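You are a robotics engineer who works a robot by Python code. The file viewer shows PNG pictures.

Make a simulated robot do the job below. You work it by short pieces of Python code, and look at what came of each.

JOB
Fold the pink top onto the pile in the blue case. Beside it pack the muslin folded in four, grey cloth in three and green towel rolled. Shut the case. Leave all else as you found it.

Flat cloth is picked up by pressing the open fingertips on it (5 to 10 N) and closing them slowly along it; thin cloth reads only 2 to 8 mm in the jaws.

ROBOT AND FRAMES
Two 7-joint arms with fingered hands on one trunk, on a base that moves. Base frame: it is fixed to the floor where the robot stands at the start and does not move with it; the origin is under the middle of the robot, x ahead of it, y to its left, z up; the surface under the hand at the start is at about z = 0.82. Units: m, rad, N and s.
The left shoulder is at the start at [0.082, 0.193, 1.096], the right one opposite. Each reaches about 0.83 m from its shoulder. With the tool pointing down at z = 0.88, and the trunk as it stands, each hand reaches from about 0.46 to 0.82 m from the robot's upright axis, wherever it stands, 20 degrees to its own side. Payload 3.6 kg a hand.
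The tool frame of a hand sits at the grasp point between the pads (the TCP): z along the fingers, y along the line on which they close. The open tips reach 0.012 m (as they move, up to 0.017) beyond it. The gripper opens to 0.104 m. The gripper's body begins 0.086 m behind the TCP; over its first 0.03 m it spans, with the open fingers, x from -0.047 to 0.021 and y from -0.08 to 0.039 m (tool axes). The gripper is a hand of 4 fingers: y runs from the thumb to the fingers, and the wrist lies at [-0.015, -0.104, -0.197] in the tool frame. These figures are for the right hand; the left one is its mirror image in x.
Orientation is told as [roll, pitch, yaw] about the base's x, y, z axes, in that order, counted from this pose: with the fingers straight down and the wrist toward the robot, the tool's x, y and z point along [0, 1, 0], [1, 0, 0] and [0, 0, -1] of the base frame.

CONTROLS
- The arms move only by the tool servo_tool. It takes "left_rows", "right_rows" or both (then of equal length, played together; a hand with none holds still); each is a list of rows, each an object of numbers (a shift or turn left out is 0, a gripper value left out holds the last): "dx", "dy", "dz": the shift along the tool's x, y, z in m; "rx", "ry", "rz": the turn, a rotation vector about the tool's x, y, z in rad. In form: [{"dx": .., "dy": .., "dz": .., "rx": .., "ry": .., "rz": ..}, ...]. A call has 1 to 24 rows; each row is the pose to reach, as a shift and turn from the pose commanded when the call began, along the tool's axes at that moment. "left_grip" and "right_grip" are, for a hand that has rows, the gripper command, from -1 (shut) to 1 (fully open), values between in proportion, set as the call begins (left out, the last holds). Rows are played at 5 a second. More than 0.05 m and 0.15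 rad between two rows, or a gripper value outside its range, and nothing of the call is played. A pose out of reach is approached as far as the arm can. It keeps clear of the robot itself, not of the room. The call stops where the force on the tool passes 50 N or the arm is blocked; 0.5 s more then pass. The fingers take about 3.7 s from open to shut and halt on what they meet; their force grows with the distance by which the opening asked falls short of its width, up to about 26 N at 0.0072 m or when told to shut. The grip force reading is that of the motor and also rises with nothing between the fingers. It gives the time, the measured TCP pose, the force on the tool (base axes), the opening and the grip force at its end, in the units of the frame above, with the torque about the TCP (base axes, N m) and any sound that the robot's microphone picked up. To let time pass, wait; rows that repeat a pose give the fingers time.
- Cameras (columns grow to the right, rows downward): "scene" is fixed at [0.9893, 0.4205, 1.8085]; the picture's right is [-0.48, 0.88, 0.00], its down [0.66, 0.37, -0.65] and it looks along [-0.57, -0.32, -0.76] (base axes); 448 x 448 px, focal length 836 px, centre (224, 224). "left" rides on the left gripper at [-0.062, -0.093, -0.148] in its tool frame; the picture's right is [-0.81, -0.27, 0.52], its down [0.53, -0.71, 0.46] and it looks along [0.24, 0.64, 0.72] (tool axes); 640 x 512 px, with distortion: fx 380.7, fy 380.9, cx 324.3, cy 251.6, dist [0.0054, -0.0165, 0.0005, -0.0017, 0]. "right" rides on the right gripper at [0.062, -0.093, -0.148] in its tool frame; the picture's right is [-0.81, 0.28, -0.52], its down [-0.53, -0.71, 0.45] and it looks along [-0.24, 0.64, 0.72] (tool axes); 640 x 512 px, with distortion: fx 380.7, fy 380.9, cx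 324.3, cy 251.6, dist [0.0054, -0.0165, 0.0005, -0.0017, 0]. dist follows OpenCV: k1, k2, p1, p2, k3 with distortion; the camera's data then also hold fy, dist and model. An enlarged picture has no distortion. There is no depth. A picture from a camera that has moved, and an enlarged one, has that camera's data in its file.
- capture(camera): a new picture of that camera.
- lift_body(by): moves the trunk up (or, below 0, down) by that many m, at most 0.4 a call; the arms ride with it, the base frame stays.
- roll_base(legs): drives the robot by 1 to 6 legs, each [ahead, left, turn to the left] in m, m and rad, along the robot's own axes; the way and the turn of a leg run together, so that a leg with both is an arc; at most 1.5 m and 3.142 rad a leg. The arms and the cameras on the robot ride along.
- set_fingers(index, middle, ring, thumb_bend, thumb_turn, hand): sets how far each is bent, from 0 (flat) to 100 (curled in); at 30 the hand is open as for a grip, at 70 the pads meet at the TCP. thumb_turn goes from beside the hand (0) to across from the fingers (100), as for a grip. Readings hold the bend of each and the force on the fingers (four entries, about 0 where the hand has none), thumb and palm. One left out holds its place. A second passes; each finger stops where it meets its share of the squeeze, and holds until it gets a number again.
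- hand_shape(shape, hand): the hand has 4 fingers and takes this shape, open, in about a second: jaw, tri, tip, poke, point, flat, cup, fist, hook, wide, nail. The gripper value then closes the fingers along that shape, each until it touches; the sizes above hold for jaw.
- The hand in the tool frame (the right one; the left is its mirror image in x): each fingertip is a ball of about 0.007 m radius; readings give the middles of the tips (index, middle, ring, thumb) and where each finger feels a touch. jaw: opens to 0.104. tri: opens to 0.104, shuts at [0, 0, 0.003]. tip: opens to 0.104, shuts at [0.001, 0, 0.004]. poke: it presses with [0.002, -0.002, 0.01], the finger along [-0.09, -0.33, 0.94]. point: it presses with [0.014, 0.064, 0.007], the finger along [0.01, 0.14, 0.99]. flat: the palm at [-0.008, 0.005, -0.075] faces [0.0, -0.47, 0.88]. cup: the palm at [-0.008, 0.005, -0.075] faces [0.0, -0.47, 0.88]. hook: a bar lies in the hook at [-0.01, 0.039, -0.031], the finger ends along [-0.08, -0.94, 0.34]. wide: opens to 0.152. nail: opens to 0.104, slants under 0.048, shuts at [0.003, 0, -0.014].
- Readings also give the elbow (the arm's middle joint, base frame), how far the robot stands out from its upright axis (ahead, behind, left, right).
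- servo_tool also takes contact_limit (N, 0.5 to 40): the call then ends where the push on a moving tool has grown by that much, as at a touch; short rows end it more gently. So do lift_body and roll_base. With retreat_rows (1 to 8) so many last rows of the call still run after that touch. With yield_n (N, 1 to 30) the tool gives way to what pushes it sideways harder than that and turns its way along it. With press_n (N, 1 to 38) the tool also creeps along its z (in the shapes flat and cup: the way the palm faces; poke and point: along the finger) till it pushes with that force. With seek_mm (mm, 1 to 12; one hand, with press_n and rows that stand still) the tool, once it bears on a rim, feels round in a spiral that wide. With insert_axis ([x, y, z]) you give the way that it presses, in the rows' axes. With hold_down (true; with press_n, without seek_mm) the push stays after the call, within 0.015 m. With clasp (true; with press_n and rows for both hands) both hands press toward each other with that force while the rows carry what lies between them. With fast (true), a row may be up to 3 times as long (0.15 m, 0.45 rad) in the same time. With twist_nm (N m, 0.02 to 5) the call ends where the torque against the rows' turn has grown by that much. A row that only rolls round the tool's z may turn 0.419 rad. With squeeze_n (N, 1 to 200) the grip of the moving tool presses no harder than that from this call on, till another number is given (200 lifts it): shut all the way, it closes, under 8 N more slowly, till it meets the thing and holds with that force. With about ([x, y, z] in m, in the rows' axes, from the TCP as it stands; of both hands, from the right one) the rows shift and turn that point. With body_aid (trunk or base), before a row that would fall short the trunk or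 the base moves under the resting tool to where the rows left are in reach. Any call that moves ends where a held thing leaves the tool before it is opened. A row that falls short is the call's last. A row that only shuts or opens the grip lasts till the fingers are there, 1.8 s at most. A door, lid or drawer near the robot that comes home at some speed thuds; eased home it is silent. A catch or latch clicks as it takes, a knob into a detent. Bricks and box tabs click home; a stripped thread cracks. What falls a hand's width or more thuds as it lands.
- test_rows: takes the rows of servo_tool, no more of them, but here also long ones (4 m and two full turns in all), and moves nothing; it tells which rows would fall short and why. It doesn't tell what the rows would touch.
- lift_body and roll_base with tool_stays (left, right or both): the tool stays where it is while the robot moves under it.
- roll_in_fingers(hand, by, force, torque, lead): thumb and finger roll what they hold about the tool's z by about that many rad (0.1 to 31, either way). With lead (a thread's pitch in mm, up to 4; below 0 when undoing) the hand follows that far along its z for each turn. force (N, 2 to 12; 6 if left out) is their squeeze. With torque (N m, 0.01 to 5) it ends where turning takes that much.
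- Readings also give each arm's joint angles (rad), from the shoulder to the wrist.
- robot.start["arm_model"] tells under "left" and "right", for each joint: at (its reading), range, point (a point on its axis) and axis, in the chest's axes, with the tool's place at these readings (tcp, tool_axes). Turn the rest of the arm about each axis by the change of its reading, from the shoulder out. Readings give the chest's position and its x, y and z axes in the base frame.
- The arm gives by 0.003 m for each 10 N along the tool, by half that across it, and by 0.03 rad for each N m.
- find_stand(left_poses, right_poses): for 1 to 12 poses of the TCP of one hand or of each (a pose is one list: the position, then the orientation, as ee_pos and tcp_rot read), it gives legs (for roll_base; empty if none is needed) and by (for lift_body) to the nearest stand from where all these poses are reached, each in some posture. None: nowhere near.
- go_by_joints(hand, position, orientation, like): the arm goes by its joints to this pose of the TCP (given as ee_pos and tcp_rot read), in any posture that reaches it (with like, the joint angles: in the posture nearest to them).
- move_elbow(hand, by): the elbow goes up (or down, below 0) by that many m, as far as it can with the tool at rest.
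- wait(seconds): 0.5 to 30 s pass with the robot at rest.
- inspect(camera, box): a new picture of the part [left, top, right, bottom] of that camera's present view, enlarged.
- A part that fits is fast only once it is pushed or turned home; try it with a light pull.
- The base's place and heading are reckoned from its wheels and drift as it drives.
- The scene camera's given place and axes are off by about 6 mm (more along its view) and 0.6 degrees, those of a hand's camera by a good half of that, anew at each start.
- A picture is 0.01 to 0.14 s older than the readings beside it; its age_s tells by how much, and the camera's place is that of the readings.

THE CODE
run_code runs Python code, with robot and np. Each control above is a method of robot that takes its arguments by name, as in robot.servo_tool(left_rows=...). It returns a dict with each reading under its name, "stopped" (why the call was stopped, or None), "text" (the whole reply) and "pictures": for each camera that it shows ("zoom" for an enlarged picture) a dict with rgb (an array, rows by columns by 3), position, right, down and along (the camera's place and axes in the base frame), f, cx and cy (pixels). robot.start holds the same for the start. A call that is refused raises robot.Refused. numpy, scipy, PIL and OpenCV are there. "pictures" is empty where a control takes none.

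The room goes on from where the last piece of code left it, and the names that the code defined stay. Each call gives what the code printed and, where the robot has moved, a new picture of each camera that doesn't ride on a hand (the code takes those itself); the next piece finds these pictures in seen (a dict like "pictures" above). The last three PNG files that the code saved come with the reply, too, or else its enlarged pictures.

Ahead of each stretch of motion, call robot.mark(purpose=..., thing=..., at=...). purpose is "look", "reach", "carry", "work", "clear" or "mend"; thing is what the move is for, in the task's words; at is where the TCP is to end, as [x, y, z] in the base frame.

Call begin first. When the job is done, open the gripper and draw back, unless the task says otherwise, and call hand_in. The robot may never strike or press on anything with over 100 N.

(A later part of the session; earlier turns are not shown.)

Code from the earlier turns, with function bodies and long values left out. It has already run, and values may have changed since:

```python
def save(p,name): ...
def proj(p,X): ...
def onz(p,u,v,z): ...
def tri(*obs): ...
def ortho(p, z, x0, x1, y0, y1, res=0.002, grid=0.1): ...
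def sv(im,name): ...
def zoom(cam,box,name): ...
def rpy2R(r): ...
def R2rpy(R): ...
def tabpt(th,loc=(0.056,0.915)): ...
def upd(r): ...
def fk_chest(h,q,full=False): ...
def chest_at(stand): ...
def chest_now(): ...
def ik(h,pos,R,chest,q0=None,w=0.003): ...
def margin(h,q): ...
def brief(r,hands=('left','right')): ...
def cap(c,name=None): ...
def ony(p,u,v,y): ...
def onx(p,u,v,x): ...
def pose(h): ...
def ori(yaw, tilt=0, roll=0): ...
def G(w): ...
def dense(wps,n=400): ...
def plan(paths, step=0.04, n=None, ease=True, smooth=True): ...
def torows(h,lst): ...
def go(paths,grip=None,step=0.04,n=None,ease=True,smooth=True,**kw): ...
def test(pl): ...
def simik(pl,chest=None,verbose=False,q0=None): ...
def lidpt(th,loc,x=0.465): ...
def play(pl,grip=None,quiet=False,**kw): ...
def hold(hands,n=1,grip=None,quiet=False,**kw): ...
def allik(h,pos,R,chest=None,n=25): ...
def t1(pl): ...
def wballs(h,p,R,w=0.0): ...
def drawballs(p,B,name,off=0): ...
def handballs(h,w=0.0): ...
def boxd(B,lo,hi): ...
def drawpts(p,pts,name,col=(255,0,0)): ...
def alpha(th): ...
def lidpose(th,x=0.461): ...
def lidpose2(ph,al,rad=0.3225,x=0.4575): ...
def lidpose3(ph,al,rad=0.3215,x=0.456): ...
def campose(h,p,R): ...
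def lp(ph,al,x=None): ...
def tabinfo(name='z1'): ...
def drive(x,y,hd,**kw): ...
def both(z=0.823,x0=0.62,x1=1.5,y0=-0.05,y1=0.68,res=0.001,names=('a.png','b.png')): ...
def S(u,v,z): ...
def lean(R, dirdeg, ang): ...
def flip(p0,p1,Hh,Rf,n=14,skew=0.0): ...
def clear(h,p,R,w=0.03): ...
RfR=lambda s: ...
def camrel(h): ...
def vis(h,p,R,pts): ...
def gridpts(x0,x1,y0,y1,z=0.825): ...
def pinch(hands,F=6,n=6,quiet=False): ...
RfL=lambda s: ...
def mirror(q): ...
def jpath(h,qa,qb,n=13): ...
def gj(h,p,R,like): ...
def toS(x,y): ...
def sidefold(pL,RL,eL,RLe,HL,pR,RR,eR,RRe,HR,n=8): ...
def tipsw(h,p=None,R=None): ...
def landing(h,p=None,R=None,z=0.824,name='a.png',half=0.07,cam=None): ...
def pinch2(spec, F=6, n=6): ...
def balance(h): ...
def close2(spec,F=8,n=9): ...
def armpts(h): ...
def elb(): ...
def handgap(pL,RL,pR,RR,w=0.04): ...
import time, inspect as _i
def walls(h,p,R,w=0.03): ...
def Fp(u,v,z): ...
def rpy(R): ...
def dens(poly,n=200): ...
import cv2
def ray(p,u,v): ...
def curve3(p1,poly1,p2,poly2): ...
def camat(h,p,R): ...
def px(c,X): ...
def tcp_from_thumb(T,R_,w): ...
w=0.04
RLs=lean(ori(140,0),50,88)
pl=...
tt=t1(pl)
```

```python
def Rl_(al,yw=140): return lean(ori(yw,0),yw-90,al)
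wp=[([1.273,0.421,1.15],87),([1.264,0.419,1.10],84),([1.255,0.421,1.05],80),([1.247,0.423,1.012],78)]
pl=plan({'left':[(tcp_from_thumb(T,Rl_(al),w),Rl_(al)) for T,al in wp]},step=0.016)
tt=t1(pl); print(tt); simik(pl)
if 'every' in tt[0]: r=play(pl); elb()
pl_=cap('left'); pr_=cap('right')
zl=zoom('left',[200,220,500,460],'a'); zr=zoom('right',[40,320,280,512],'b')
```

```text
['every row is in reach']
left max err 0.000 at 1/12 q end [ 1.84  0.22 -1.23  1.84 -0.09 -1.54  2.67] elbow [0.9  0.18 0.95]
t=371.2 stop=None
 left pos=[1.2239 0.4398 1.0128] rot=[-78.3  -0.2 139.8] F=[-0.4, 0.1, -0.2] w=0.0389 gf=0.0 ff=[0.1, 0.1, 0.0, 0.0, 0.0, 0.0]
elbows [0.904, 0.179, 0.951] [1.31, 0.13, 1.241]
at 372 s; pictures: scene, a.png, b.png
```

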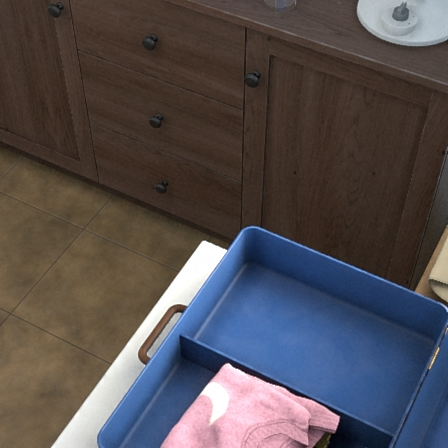

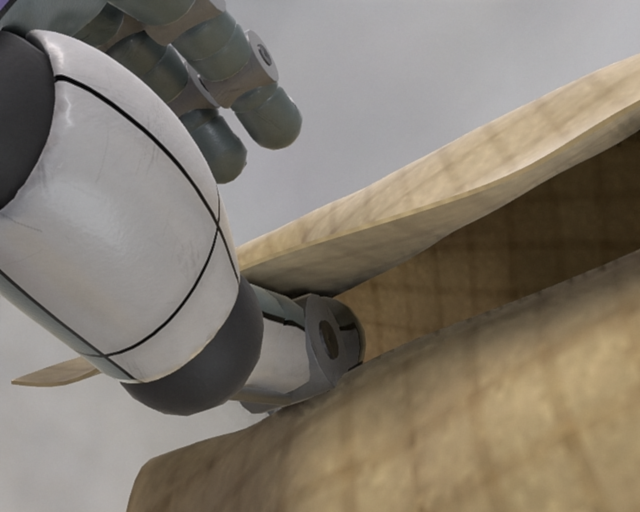

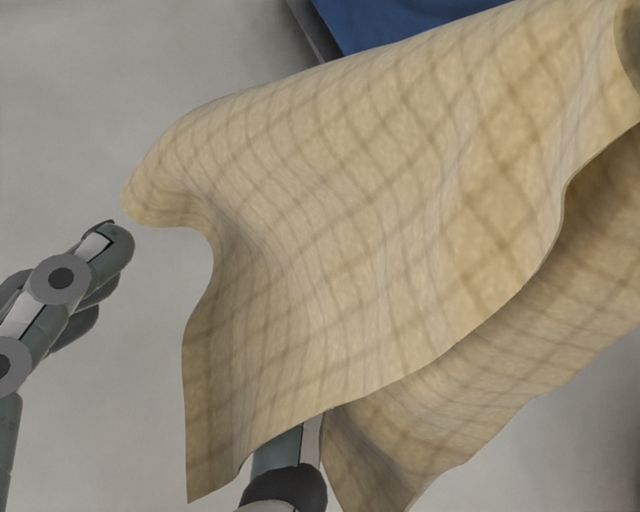

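```python
Bc,_=tri((zl,12,383),(zr,189,503)); print(Bc,_)
print(curve3(zl,[(60,384),(100,372),(245,270),(330,238),(420,210),(500,178)],zr,[(189,503),(235,480),(242,460),(300,420),(335,405),(400,380),(470,335),(540,270)]))
print([np.round(onz(zr,u,v,0.972),3).tolist() for u,v in [(189,503),(186,430),(183,350),(210,280)]])
print(np.round(tipsw('left'),3))
```

```text
[1.2146 0.3941 0.9734] [array([3.9, 2.8]), array([-3.1,  2.7])]
[([1.22, 0.394, 0.983], 0.0002), ([1.222, 0.393, 0.993], 0.0001), ([1.224, 0.397, 1.028], 0.0001), ([1.228, 0.397, 1.044], 0.0001), ([1.233, 0.396, 1.059], 0.0001), ([1.236, 0.395, 1.072], 0.0001)]
[[1.216, 0.394, 0.972], [1.221, 0.413, 0.972], [1.228, 0.435, 0.972], [1.241, 0.451, 0.972]]
[[1.207 0.461 1.018]
 [1.204 0.458 1.001]
 [1.199 0.453 0.985]
 [1.247 0.425 1.012]]
at 372 s; pictures: none, as the robot has not moved
```

```python
R_=Rl_(78,146)
T=np.array([1.236,0.413,0.989])
pl=plan({'left':[(tcp_from_thumb(T,R_,w),R_)]},n=3)
tt=t1(pl); print(tt)
r=play(pl)
pe=tcp_from_thumb(T+[-0.002,0,0],R_,0.0); p0=tcp_from_thumb(T,R_,w)
pl={'left':[(p0+(pe-p0)*min(1,(i+1)/7),R_) for i in range(9)]}
r=play(pl,grip={'left':-1}); elb()
pl_=cap('left'); pr_=cap('right')
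zl=zoom('left',[200,220,500,460],'a'); zr=zoom('right',[40,320,280,512],'b')
```

```text
['every row is in reach']
t=375.0 stop=None
 left pos=[1.2114 0.4259 0.9897] rot=[-78.1   0.2 145.9] F=[-0.3, 0.2, -0.1] w=0.0389 gf=0.0 ff=[0.0, 0.0, 0.1, 0.1, 0.0, 0.1]
t=377.3 stop=None
 left pos=[1.226  0.4156 0.9896] rot=[-78.    0.2 145.8] F=[-0.2, 0.7, 0.2] w=0.0000 gf=25.6 ff=[0.0, 0.0, 0.0, 0.0, 0.0, 0.1]
elbows [0.925, 0.175, 0.936] [1.31, 0.13, 1.241]
at 378 s; pictures: scene, a.png, b.png
```

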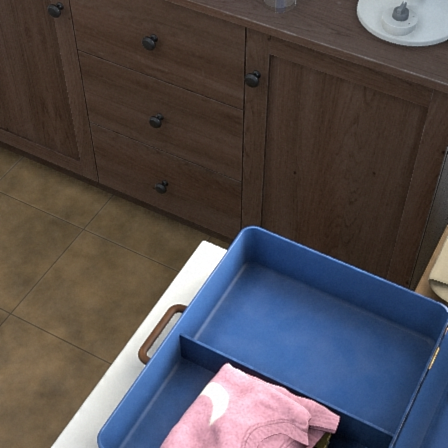

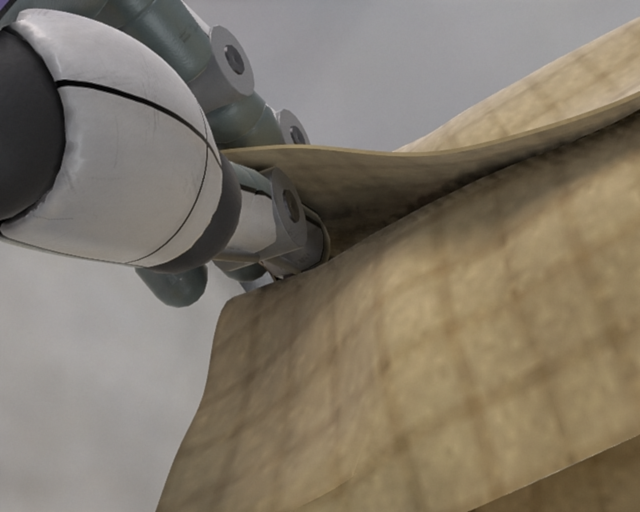

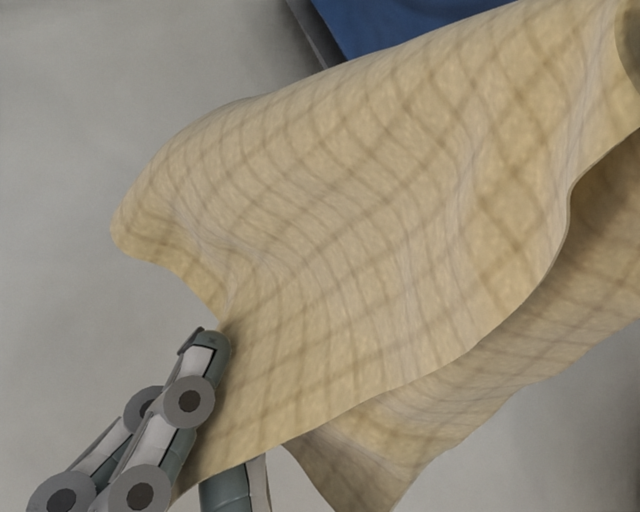

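```python
robot.mark(purpose='work',thing='muslin',at=[1.02,0.2,1.17])
r=drive(1.10,-0.30,90)
from scipy.spatial.transform import Rotation as Ro, Slerp
def slerpR(R0,R1,t): return Slerp([0,1],Ro.from_matrix([R0,R1]))(t).as_matrix()
def spread(mid1,th,dist1,RL1,RR1,n=14,zbump=0.0):
    (a0,RL0),(b0,RR0)=pose('left'),pose('right')
    m0=(a0+b0)/2; d0=b0-a0; L0=np.linalg.norm(d0); d0/=L0
    d1=np.array([np.cos(np.radians(th)),np.sin(np.radians(th)),0]); om=np.arccos(np.clip(d0@d1,-1,1))
    out={'left':[],'right':[]}
    for i in range(1,n+1):
        t=i/n; t=0.5*t+0.5*(0.5-0.5*np.cos(np.pi*t))
        dd=(np.sin((1-t)*om)*d0+np.sin(t*om)*d1)/np.sin(om) if om>1e-3 else d1
        m=m0+(np.array(mid1)-m0)*t+np.array([0,0,zbump*np.sin(np.pi*t)])
        L=L0+(dist1-L0)*t-0.012*np.sin(np.pi*t)
        out['left'].append((m-dd*L/2,slerpR(RL0,RL1,t))); out['right'].append((m+dd*L/2,slerpR(RR0,RR1,t)))
    return out
th=25
pl=spread([1.12,0.26,1.17],th,0.24,ori(th+70,20),lean(ori(th+105,20),th+180,12),n=15,zbump=0.03)
print(t1(pl)); simik(pl)
```

```text
base [1.0992, -0.2964, 1.568] None {}
["left hand would fall short: row 10, 11, 12, 13, 14, 15 (row 10: the arm would meet the robot's body; short by 0.017 m and 0.105 rad; another posture of the arm reaches the last pose; with body_aid the robot looks for a place from which the rows are in reach)"]
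left max err 0.000 at 5/15 q end [ 2.58  0.56 -1.04  1.96  1.12 -1.98  1.23] elbow [0.76 0.05 1.17]
right max err 0.000 at 0/15 q end [ 2.38  0.77 -0.98  1.42  1.72 -1.25  0.15] elbow [1.49 0.03 1.11]
at 380 s; pictures: scene
```

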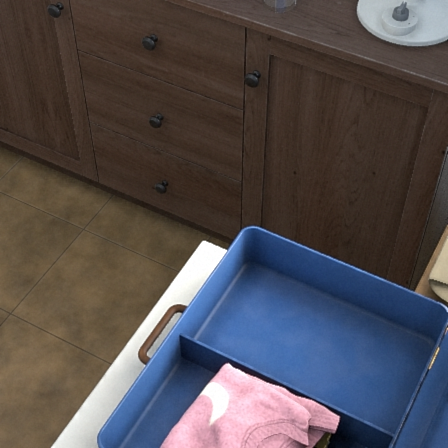

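```python
for my,yl,tl in [(0.30,85,20),(0.33,85,20),(0.33,80,30),(0.30,70,25)]:
    pl=spread([1.12,my,1.165],th,0.24,ori(yl,tl),lean(ori(th+105,20),th+180,12),n=15,zbump=0.02)
    print(my,yl,tl,t1(pl)[0][:150])
```

```text
0.3 85 20 every row is in reach
0.33 85 20 every row is in reach
0.33 80 30 every row is in reach
0.3 70 25 every row is in reach
at 383 s; pictures: scene
```

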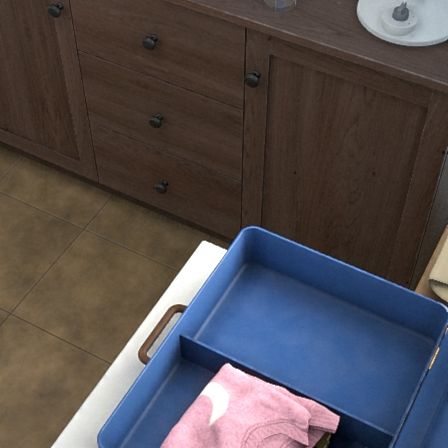

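```python
pl=spread([1.12,0.30,1.165],th,0.24,ori(88,12),lean(ori(th+105,12),th+180,10),n=15,zbump=0.02)
tt=t1(pl); print(tt)
if 'every' in tt[0]:
    r=play(pl); elb(); time.sleep(0.8)
    pl_=cap('left','l'); pr_=cap('right','r')
```

```text
['every row is in reach']
t=388.4 stop=None
 left pos=[1.0114 0.2491 1.1647] rot=[ -0.3 -11.8  88.1] F=[0.0, 0.0, 0.0] w=0.0000 gf=25.9 ff=[0.0, 0.0, 0.0, 0.0, 0.0, 0.1]
 right pos=[1.2284 0.3502 1.1649] rot=[ 10.1 -14.6 127.8] F=[0.3, 0.3, 1.0] w=0.0000 gf=26.3 ff=[0.0, 0.0, 0.0, 0.0, 0.0, 0.1]
elbows [0.767, 0.05, 1.162] [1.433, 0.061, 1.13]
at 390 s; pictures: scene, l.png, r.png
```

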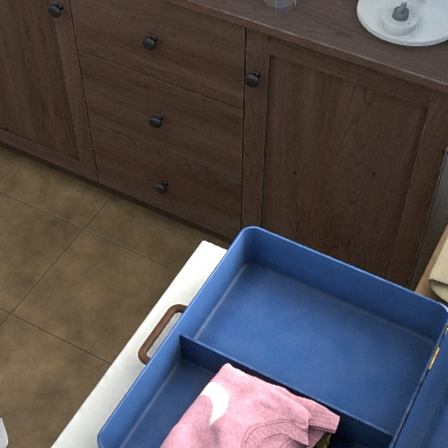

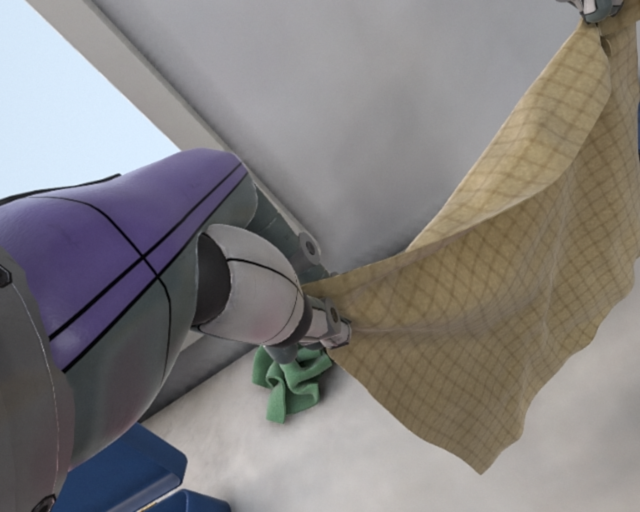

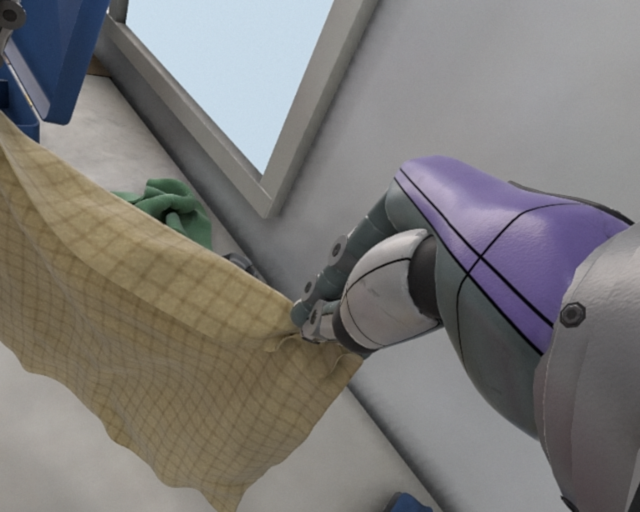

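```python
def projN(p,X):
    V=X-np.array(p['position']); z=V@np.array(p['along']); x=V@np.array(p['right'])/z; y=V@np.array(p['down'])/z
    if p.get('dist') is not None:
        k1,k2,p1,p2,k3=p['dist']; r2=x*x+y*y; f=1+k1*r2+k2*r2*r2
        x,y=x*f+2*p1*x*y+p2*(r2+2*x*x), y*f+p1*(r2+2*y*y)+2*p2*x*y
        bad=(z<=0.01)|(r2>1.6)
    else: bad=z<=0.01
    u=p['cx']+p['f']*x; v=p['cy']+(p.get('fy') or p['f'])*y
    u[bad]=-1; v[bad]=-1
    return u,v
def planeview(p,O,U,V,u0,u1,v0,v1,res=0.0007,grid=0.05):
    us=np.arange(u0,u1,res); vs=np.arange(v1,v0,-res)
    X=np.array(O)+us[None,:,None]*np.array(U)+vs[:,None,None]*np.array(V)
    u,v=projN(p,X)
    im=cv2.remap(np.ascontiguousarray(p['rgb']),u.astype(np.float32),v.astype(np.float32),cv2.INTER_LINEAR).copy()
    ov=im.copy()
    for g_ in np.arange(np.ceil(u0/grid),u1/grid)*grid:
        c=int((g_-u0)/res); cv2.line(ov,(c,0),(c,im.shape[0]),(255,255,0),1); cv2.putText(im,'%.2f'%g_,(c+2,12),0,0.38,(255,0,0),1); cv2.putText(ov,'%.2f'%g_,(c+2,12),0,0.38,(255,0,0),1)
    for g_ in np.arange(np.ceil(v0/grid),v1/grid)*grid:
        c=int((v1-g_)/res); cv2.line(ov,(0,c),(im.shape[1],c),(255,255,0),1); cv2.putText(im,'%.2f'%g_,(2,c-2),0,0.38,(255,0,0),1); cv2.putText(ov,'%.2f'%g_,(2,c-2),0,0.38,(255,0,0),1)
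    return cv2.addWeighted(im,0.6,ov,0.4,0)
def hangview(off=0.0,name='o.png'):
    a0,b0=pose('left')[0],pose('right')[0]; m=(a0+b0)/2; U=b0-a0; U[2]=0; U/=np.linalg.norm(U); n_=np.array([-U[1],U[0],0])
    sv(np.hstack([planeview(p,m+n_*off,U,[0,0,1],-0.21,0.21,-0.36,0.05) for p in (pl_,pr_)]),name)
hangview(0.005)
```

```text
at 390 s; pictures: o.png
```

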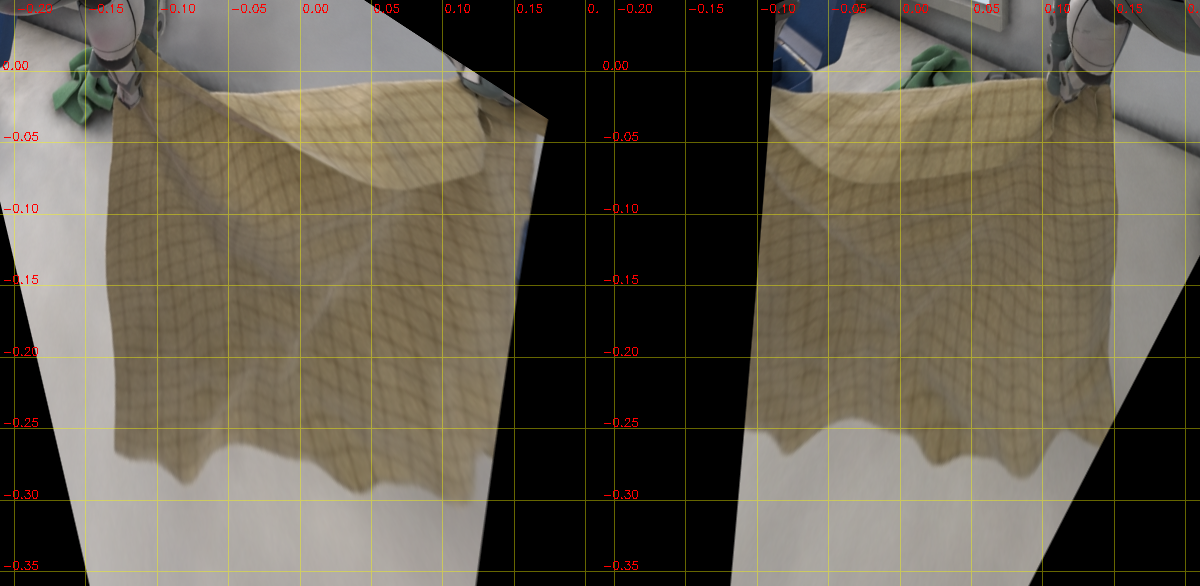

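```python
def frame(O,th):
    U=np.array([np.cos(np.radians(th)),np.sin(np.radians(th)),0]); V=np.array([-U[1],U[0],0]); O=np.array([O[0],O[1],0.])
    return lambda u,v,z: O+U*u+V*v+np.array([0,0,z])
M=frame((1.10,0.365),25)
RLm=ori(88,10); RRm=lean(ori(130,10),205,8)
wp=[(0.0,1.15),(0.022,1.12),(0.008,1.09),(-0.03,1.055),(-0.09,1.0),(-0.14,0.955)]
pl=plan({'left':[(M(-0.121,v,z),RLm) for v,z in wp],'right':[(M(0.121,v,z),RRm) for v,z in wp]},step=0.022)
tt=t1(pl); print(tt, len(pl['left'])); simik(pl)
if 'every' in tt[0]:
    robot.mark(purpose='work',thing='muslin',at=M(-0.121,-0.14,0.955).tolist())
    r=play(pl); elb()
    pl_=cap('left','l'); pr_=cap('right','r')
```

```text
['right hand would fall short: row 4, 5 (row 4: the arm is stretched; short by 0.004 m and 0.0 rad; another posture of the arm reaches the last pose; with body_aid the robot looks for a place from which the rows are in reach)'] 17
left max err 0.000 at 6/17 q end [ 2.18  0.61 -1.24  2.31  0.94 -1.82  1.47] elbow [0.75 0.06 1.06]
right max err 0.004 at 4/17 q end [ 1.9   0.98 -0.94  1.75  1.58 -1.12  0.06] elbow [ 1.54 -0.02  1.01]
at 391 s; pictures: scene
```

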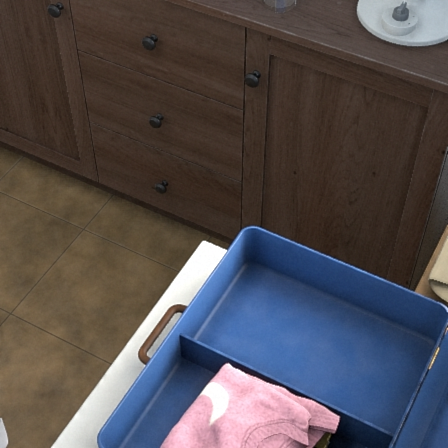

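```python
M=frame((1.10,0.345),25)
RLm=ori(88,12); RRm=lean(ori(126,14),205,8)
pl=plan({'left':[(M(-0.121,v,z),RLm) for v,z in wp],'right':[(M(0.121,v,z),RRm) for v,z in wp]},step=0.022)
tt=t1(pl); print(tt, len(pl['left']))
if 'every' in tt[0]:
    robot.mark(purpose='work',thing='muslin',at=M(-0.121,-0.14,0.955).tolist())
    r=play(pl); elb()
    pl_=cap('left','l'); pr_=cap('right','r')
```

```text
['every row is in reach'] 16
t=394.8 stop=None
 left pos=[1.0485 0.1677 0.955 ] rot=[  0.  -12.3  88.1] F=[-0.4, -0.1, 0.3] w=0.0000 gf=25.5 ff=[0.0, 0.1, 0.1, 0.0, 0.0, 0.0]
 right pos=[1.2702 0.2707 0.9548] rot=[  8.  -15.2 124. ] F=[0.2, 0.2, 0.8] w=0.0000 gf=26.2 ff=[0.0, 0.0, 0.0, 0.0, 0.0, 0.0]
elbows [0.745, 0.06, 1.079] [1.558, -0.045, 1.016]
at 395 s; pictures: scene, l.png, r.png
```

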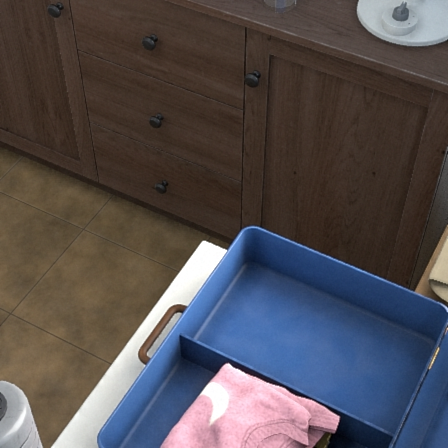

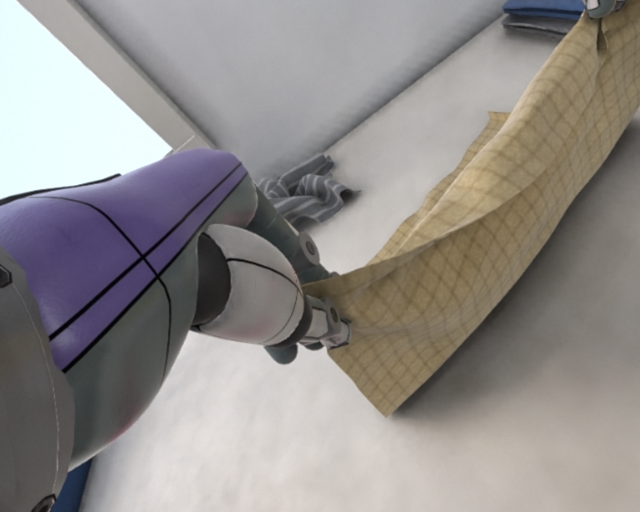

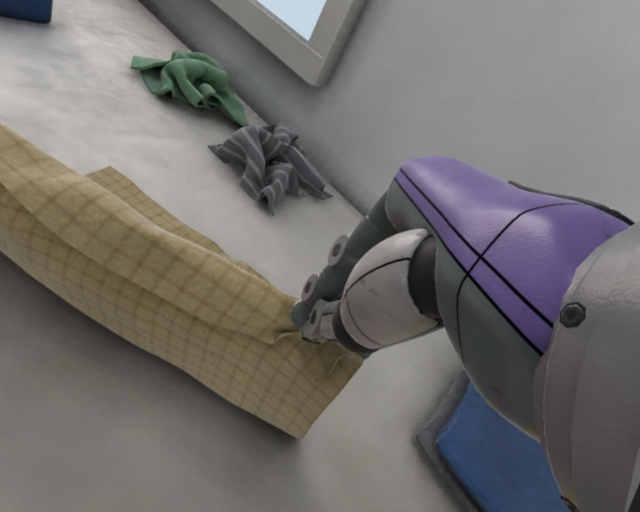

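```python
def tofr(F,X):
    O=F(0,0,0); U=F(1,0,0)-O; V=F(0,1,0)-O; return np.round([(X-O)@U,(X-O)@V,X[2]],3)
for nm,p,(u,v) in [('D',pl_,(489,111)),('C',pr_,(109,166)),('mid R',pr_,(190,228)),('mid L',pl_,(430,195)),('nearL',pl_,(388,417)),('nearR',pr_,(300,438))]:
    X=onz(p,u,v,0.823); print(nm,np.round(X,3),tofr(M,X))
sv(np.hstack([planeview(p,M(0,0,0.823),M(1,0,0)-M(0,0,0),M(0,1,0)-M(0,0,0),-0.2,0.22,-0.22,0.08) for p in (pl_,pr_)]),'o.png')
```

```text
D [1.251 0.444 0.823] [0.179 0.026 0.823]
C [0.975 0.316 0.823] [-0.125  0.026  0.823]
mid R [1.077 0.35  0.823] [-0.019  0.014  0.823]
mid L [1.142 0.376 0.823] [0.051 0.011 0.823]
nearL [1.017 0.185 0.823] [-0.143 -0.11   0.823]
nearR [1.297 0.313 0.823] [ 0.165 -0.112  0.823]
at 395 s; pictures: o.png
```

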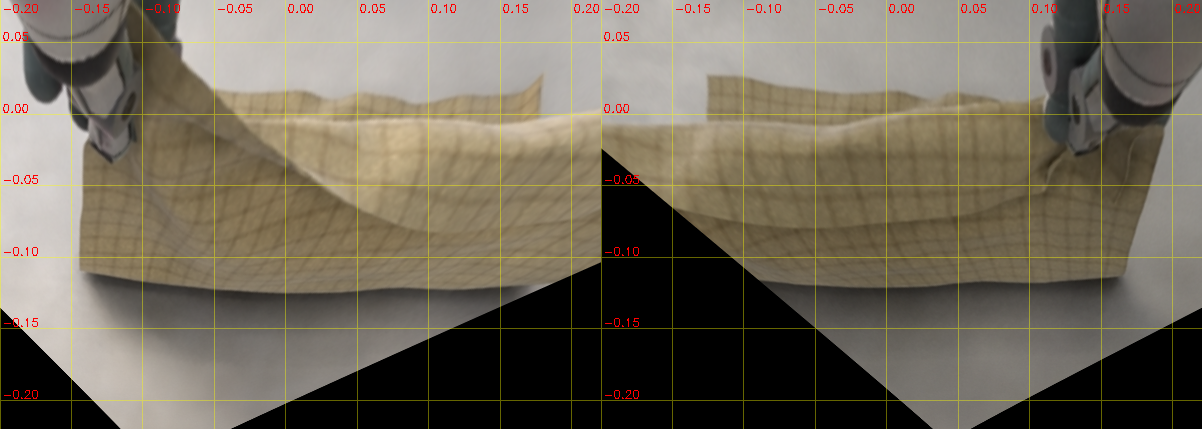

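```python
RLe=ori(95,0); RRe=lean(ori(128,3),205,4)
wl=[(-0.118,-0.10,0.945,.25),(-0.113,-0.05,0.905,.6),(-0.109,-0.015,0.862,.9),(-0.108,-0.005,0.841,1)]
wr=[(0.125,-0.105,0.94,.25),(0.131,-0.06,0.90,.6),(0.135,-0.028,0.86,.9),(0.136,-0.02,0.841,1)]
pl=plan({'left':[(M(u,v,z),slerpR(RLm,RLe,t)) for u,v,z,t in wl],'right':[(M(u,v,z),slerpR(RRm,RRe,t)) for u,v,z,t in wr]},step=0.02)
tt=t1(pl); print(tt, len(pl['left']))
if 'every' in tt[0]:
    robot.mark(purpose='work',thing='muslin',at=M(-0.108,-0.005,0.841).tolist())
    r=play(pl); elb()
    pl_=cap('left','l'); pr_=cap('right','r')
    def topview(F,u0=-0.2,u1=0.22,v0=-0.22,v1=0.08,z=0.825,name='o.png',res=0.0007):
        sv(np.hstack([planeview(p,F(0,0,z),F(1,0,0)-F(0,0,0),F(0,1,0)-F(0,0,0),u0,u1,v0,v1,res=res) for p in (pl_,pr_)]),name)
    topview(M)
```

```text
['every row is in reach'] 11
t=397.6 stop=None
 left pos=[1.0039 0.2952 0.8406] rot=[ 0.4  0.1 94.7] F=[-0.2, 0.2, 0.9] w=0.0000 gf=26.0 ff=[0.1, 0.0, 0.0, 0.1, 0.0, 0.0]
 right pos=[1.2316 0.3842 0.8417] rot=[  3.8  -4.2 127.6] F=[0.2, 0.2, 0.8] w=0.0000 gf=26.2 ff=[0.0, 0.0, 0.1, 0.0, 0.1, 0.1]
elbows [0.742, 0.058, 1.022] [1.455, 0.053, 0.983]
at 398 s; pictures: scene, l.png, r.png, o.png
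```

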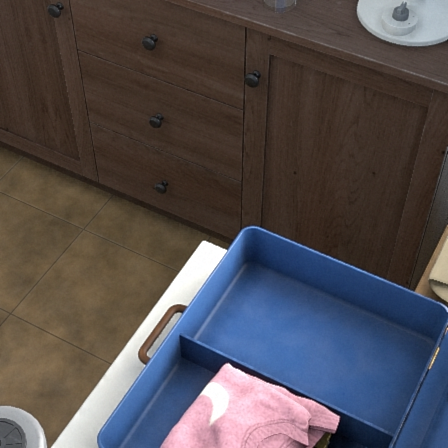

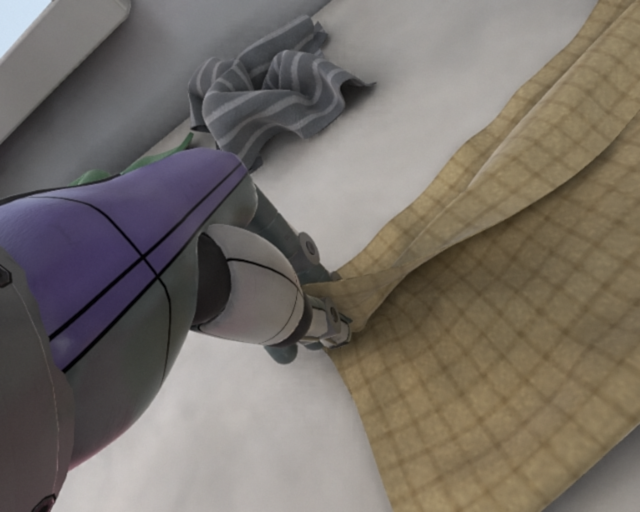

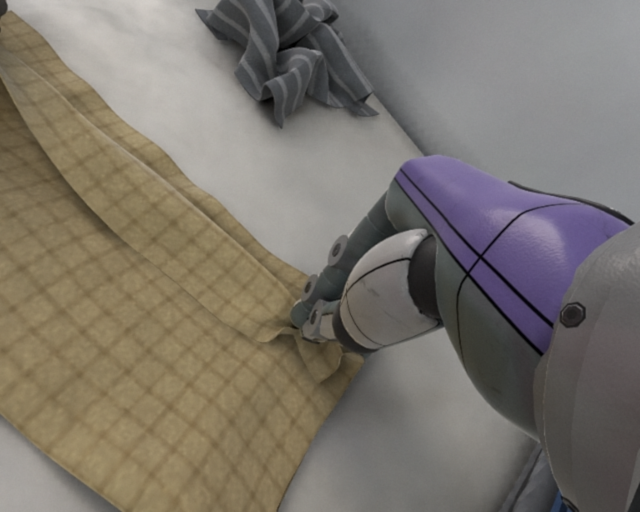

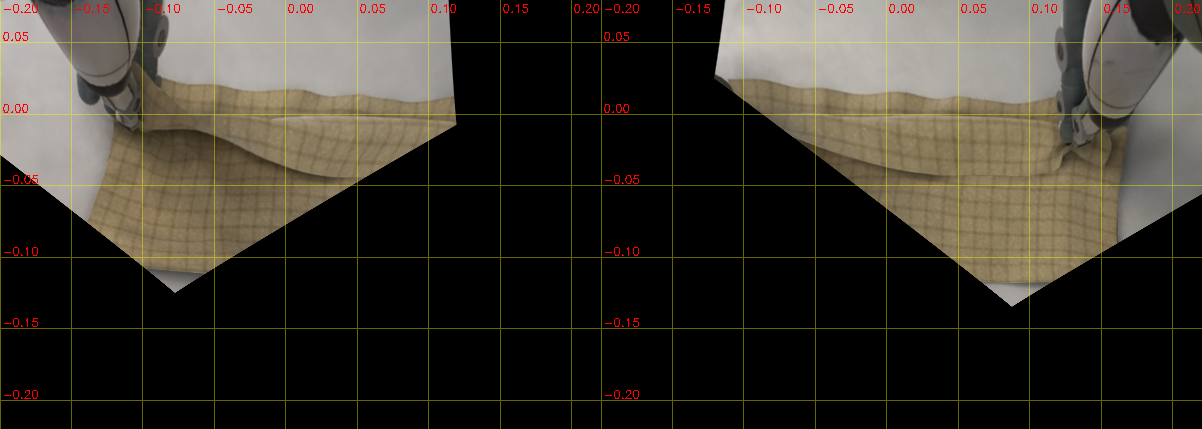

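```python
r=go({'left':[(M(-0.106,-0.007,0.843),RLe)],'right':[(M(0.134,-0.029,0.845),RRe)]},n=2)
robot.mark(purpose='clear',thing='muslin',at=M(-0.11,0.0,0.93).tolist())
r=go({'left':[(M(-0.106,0.003,0.848),RLe)],'right':[(M(0.132,-0.016,0.852),RRe)]},grip={'left':G(0.04),'right':G(0.04)},n=6)
pl=plan({'left':[(M(-0.11,0.02,0.875),RLe),(M(-0.12,-0.02,0.95),ori(72,-2))],'right':[(M(0.132,0.004,0.88),RRe),(M(0.15,-0.06,0.95),ori(125,-2))]},step=0.03)
tt=t1(pl); print(tt)
if 'every' in tt[0]: r=play(pl); elb()
pl_=cap('left','l'); pr_=cap('right','r'); topview(M)
```

```text
t=398.5 stop=None
 left pos=[1.0069 0.2936 0.8428] rot=[-0.1 -0.1 95.2] F=[0.0, 0.4, 0.5] w=0.0000 gf=25.9 ff=[0.1, 0.1, 0.0, 0.0, 0.0, 0.1]
 right pos=[1.2338 0.3759 0.8444] rot=[  3.9  -3.7 127.5] F=[0.3, 0.4, 1.0] w=0.0000 gf=25.9 ff=[0.1, 0.0, 0.0, 0.0, 0.0, 0.0]
t=400.1 stop=None
 left pos=[1.0025 0.3027 0.8479] rot=[-0.1  0.  94.7] F=[0.3, 0.1, 0.4] w=0.0403 gf=0.0 ff=[0.1, 0.0, 0.0, 0.0, 0.0, 0.1]
 right pos=[1.2264 0.3855 0.8524] rot=[  3.9  -3.7 128. ] F=[0.3, 0.1, 0.6] w=0.0387 gf=0.1 ff=[0.0, 0.1, 0.1, 0.1, 0.0, 0.0]
['every row is in reach']
t=402.0 stop=None
 left pos=[0.9994 0.2765 0.9503] rot=[ 0.2  2.  72.3] F=[0.1, 0.3, 0.5] w=0.0403 gf=0.1 ff=[0.0, 0.0, 0.1, 0.1, 0.0, 0.0]
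 right pos=[1.2613 0.3543 0.95  ] rot=[  0.2   1.7 125.2] F=[0.6, 0.3, 0.8] w=0.0387 gf=0.1 ff=[0.0, 0.1, 0.1, 0.1, 0.0, 0.0]
elbows [0.719, 0.043, 1.07] [1.47, 0.051, 1.046]
at 402 s; pictures: scene, l.png, r.png, o.png
```

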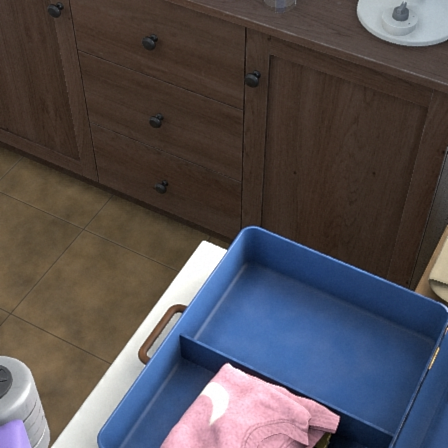

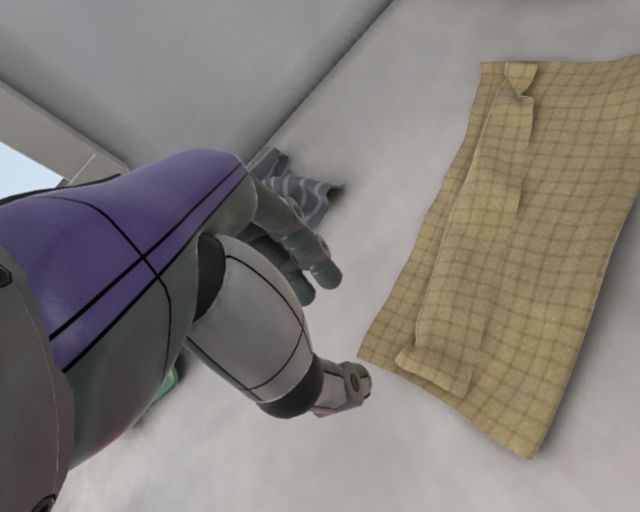

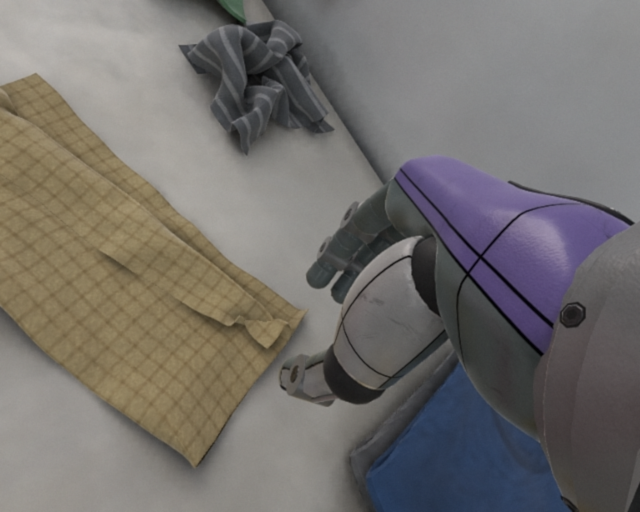

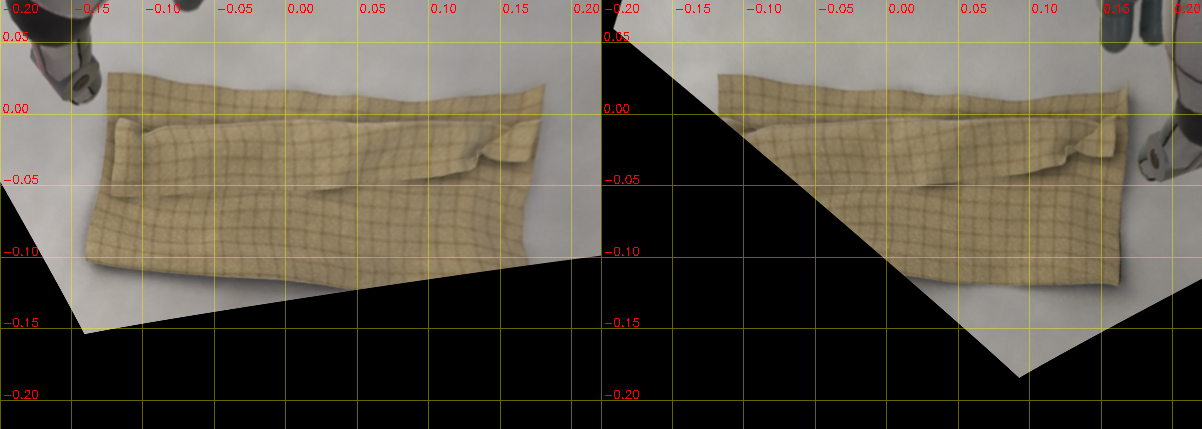

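```python
za=zoom('left',[370,310,500,414],'a'); zb=zoom('right',[200,275,320,371],'b'); zc=zoom('left',[465,45,565,125],'c')
```

```text
at 402 s; pictures: a.png, b.png, c.png
```

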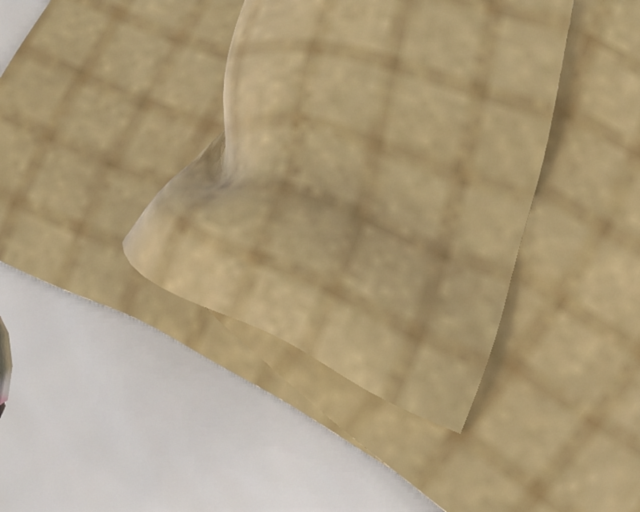

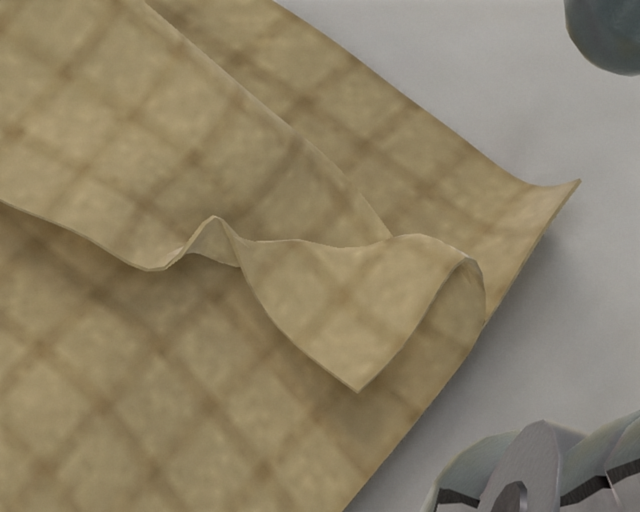

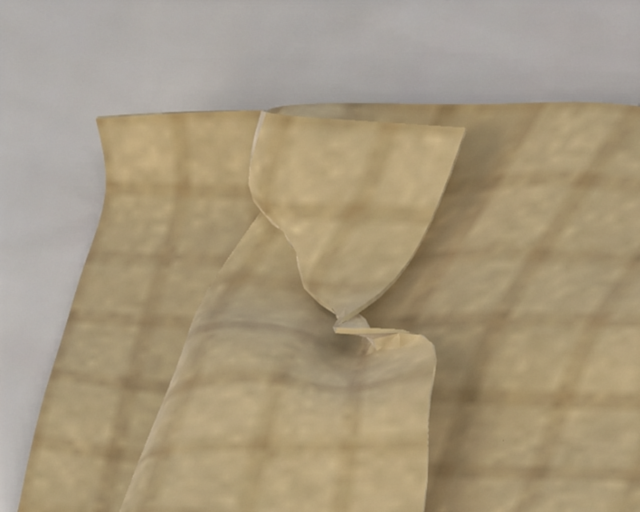

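```python
robot.mark(purpose='mend',thing='muslin',at=M(-0.085,-0.030,0.833).tolist())
RLp=ori(115,-2.6); RRp=ori(115,-2.6)
qL=M(-0.085,-0.029,0.833); qR=M(0.122,-0.031,0.833)
pl=plan({'left':[(qL+[0,0,0.022],RLp)],'right':[(qR+[0,0,0.022],RRp)]},step=0.03)
tt=t1(pl); print(tt)
print(t1(plan({'left':[(M(-0.085,0.0,0.83),RLp)],'right':[(M(0.122,0.0,0.83),RRp)]},step=0.03)))
if 'every' in tt[0]:
    r=play(pl,grip={'left':G(0.064),'right':G(0.058)}); elb()
    a=landing('left',qL,RLp,z=0.824,half=0.07); b=landing('right',qR,RRp,z=0.824,half=0.07)
    sv(np.hstack([a,b]),'o.png')
```

```text
['every row is in reach']
['every row is in reach']
t=404.4 stop=None
 left pos=[1.036  0.2829 0.855 ] rot=[ -0.1   2.8 114.8] F=[0.0, -0.2, 0.7] w=0.0627 gf=0.3 ff=[0.1, 0.1, 0.0, 0.0, 0.0, 0.0]
 right pos=[1.2241 0.3679 0.8545] rot=[ -0.1   2.8 115. ] F=[0.4, 0.4, 0.4] w=0.0565 gf=0.0 ff=[0.1, 0.0, 0.0, 0.1, 0.1, 0.0]
elbows [0.793, 0.085, 1.034] [1.45, 0.061, 1.007]
at 404 s; pictures: scene, zt.png, o.png
```

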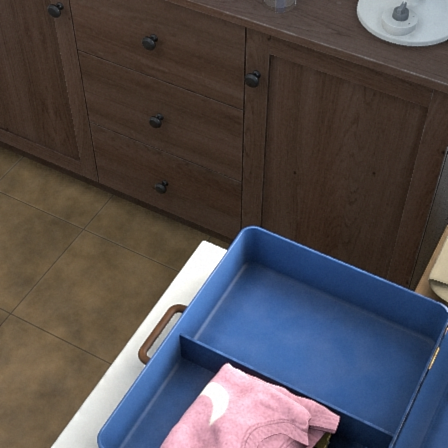

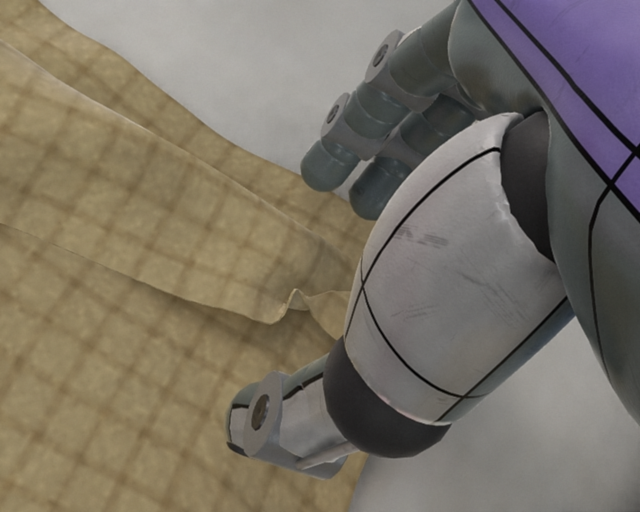

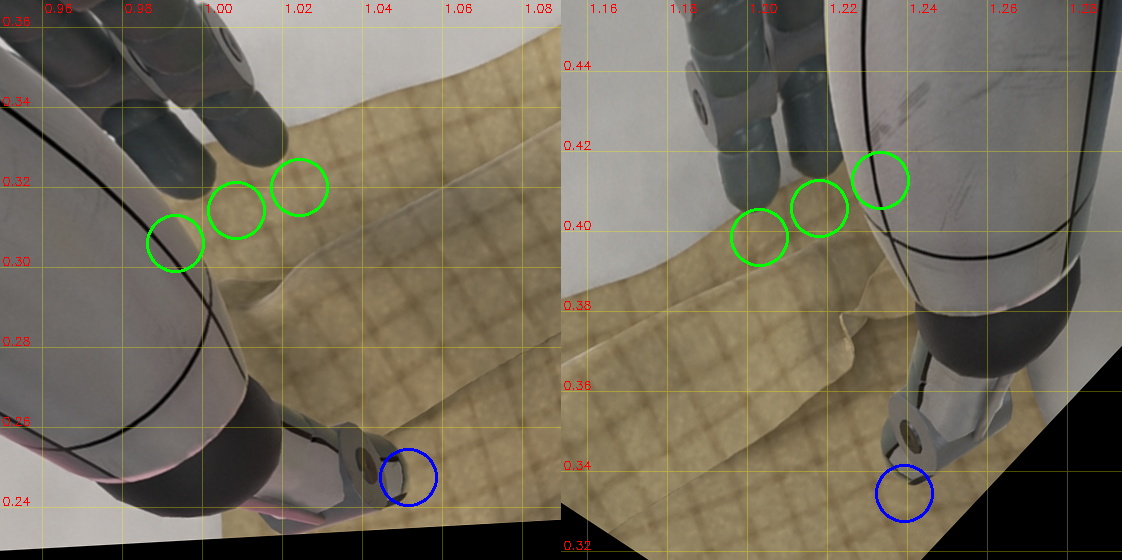

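```python
r=go({'left':[(qL+[0,0,0.001],RLp)],'right':[(qR+[0,0,0.001],RRp)]},n=2)
r=hold(['left','right'],3,press_n=5)
print(balance('left'),balance('right'))
```

```text
t=405.3 stop=None
 left pos=[1.0352 0.2823 0.8345] rot=[ -0.2   2.7 114.8] F=[0.0, -0.2, 1.1] w=0.0627 gf=0.1 ff=[0.1, 0.0, 0.1, 0.0, 0.0, 0.0]
 right pos=[1.2242 0.3693 0.8344] rot=[ -0.1   2.8 115. ] F=[0.8, 0.6, 0.5] w=0.0565 gf=0.1 ff=[0.1, 0.1, 0.0, 0.0, 0.0, 0.0]
t=406.2 stop=None
 left pos=[1.0355 0.2822 0.8339] rot=[ -0.1   2.2 114.9] F=[-0.4, -0.8, 4.5] w=0.0636 gf=0.1 ff=[0.0, 0.1, 0.0, 0.1, 0.0, 0.0]
 right pos=[1.2234 0.3691 0.8332] rot=[ -0.1   2.4 115. ] F=[0.8, 0.7, 4.2] w=0.0579 gf=0.1 ff=[0.0, 0.0, 0.0, 0.0, 0.1, 0.1]
(array([-0.0058,  0.0391]), array([-0.4, -0.8,  4.5]), array([0.17, 0.05, 0.  ])) (array([0.0117, 0.0135]), array([0.8, 0.7, 4.2]), array([0.03, 0.07, 0.04]))
at 406 s; pictures: scene
```

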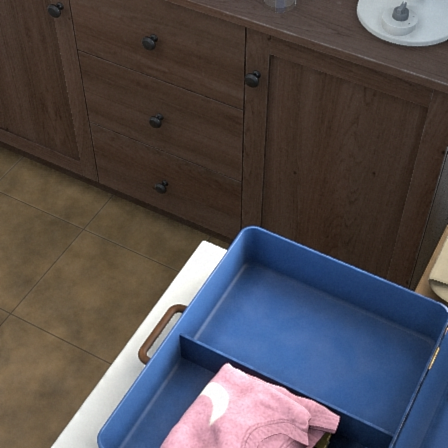

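```python
r=upd(robot.servo_tool(left_rows=[{'rx':-0.021}]*2,right_rows=[{}]*2,press_n=5))
print(balance('left'),balance('right'))
def stroke(spec,n,F=5):
    # spec: hand -> (final opening, TCP shift along y, rows over which it shifts)
    kw={}
    for h,(w1,dy,m) in spec.items():
        kw[h+'_rows']=[{'dy':float(dy*min(1,(i+1)/m))} for i in range(n)]; kw[h+'_grip']=G(w1)
    r=upd(robot.servo_tool(press_n=F,**kw)); brief(r); return r
r=stroke({'left':(0.085,0.0105,4),'right':(0.085,0.0135,5)},6)
print(balance('left'),balance('right'))
pl_=cap('left','l'); pr_=cap('right','r'); topview(M)
```

```text
(array([0.0041, 0.0308]), array([ 0.4, -0.1,  4.2]), array([0.11, 0.07, 0.  ])) (array([0.0108, 0.0126]), array([0.9, 0.7, 4.5]), array([0.03, 0.07, 0.05]))
t=408.7 stop=None
 left pos=[1.0311 0.2917 0.8331] rot=[ -0.1   1.1 114.9] F=[-0.4, 0.1, 5.4] w=0.0838 gf=0.0 ff=[0.1, 0.1, 0.0, 0.1, 0.1, 0.0]
 right pos=[1.2181 0.3812 0.8333] rot=[ -0.1   2.2 115. ] F=[0.1, 1.0, 4.9] w=0.0691 gf=1.3 ff=[0.1, 0.0, 0.0, 0.1, 0.1, 0.1]
(array([0.0044, 0.0388]), array([-0.4,  0.1,  5.4]), array([0.18, 0.11, 0.01])) (array([-0.0004,  0.0291]), array([0.1, 1. , 4.9]), array([0.13, 0.06, 0.04]))
at 409 s; pictures: scene, l.png, r.png, o.png
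```

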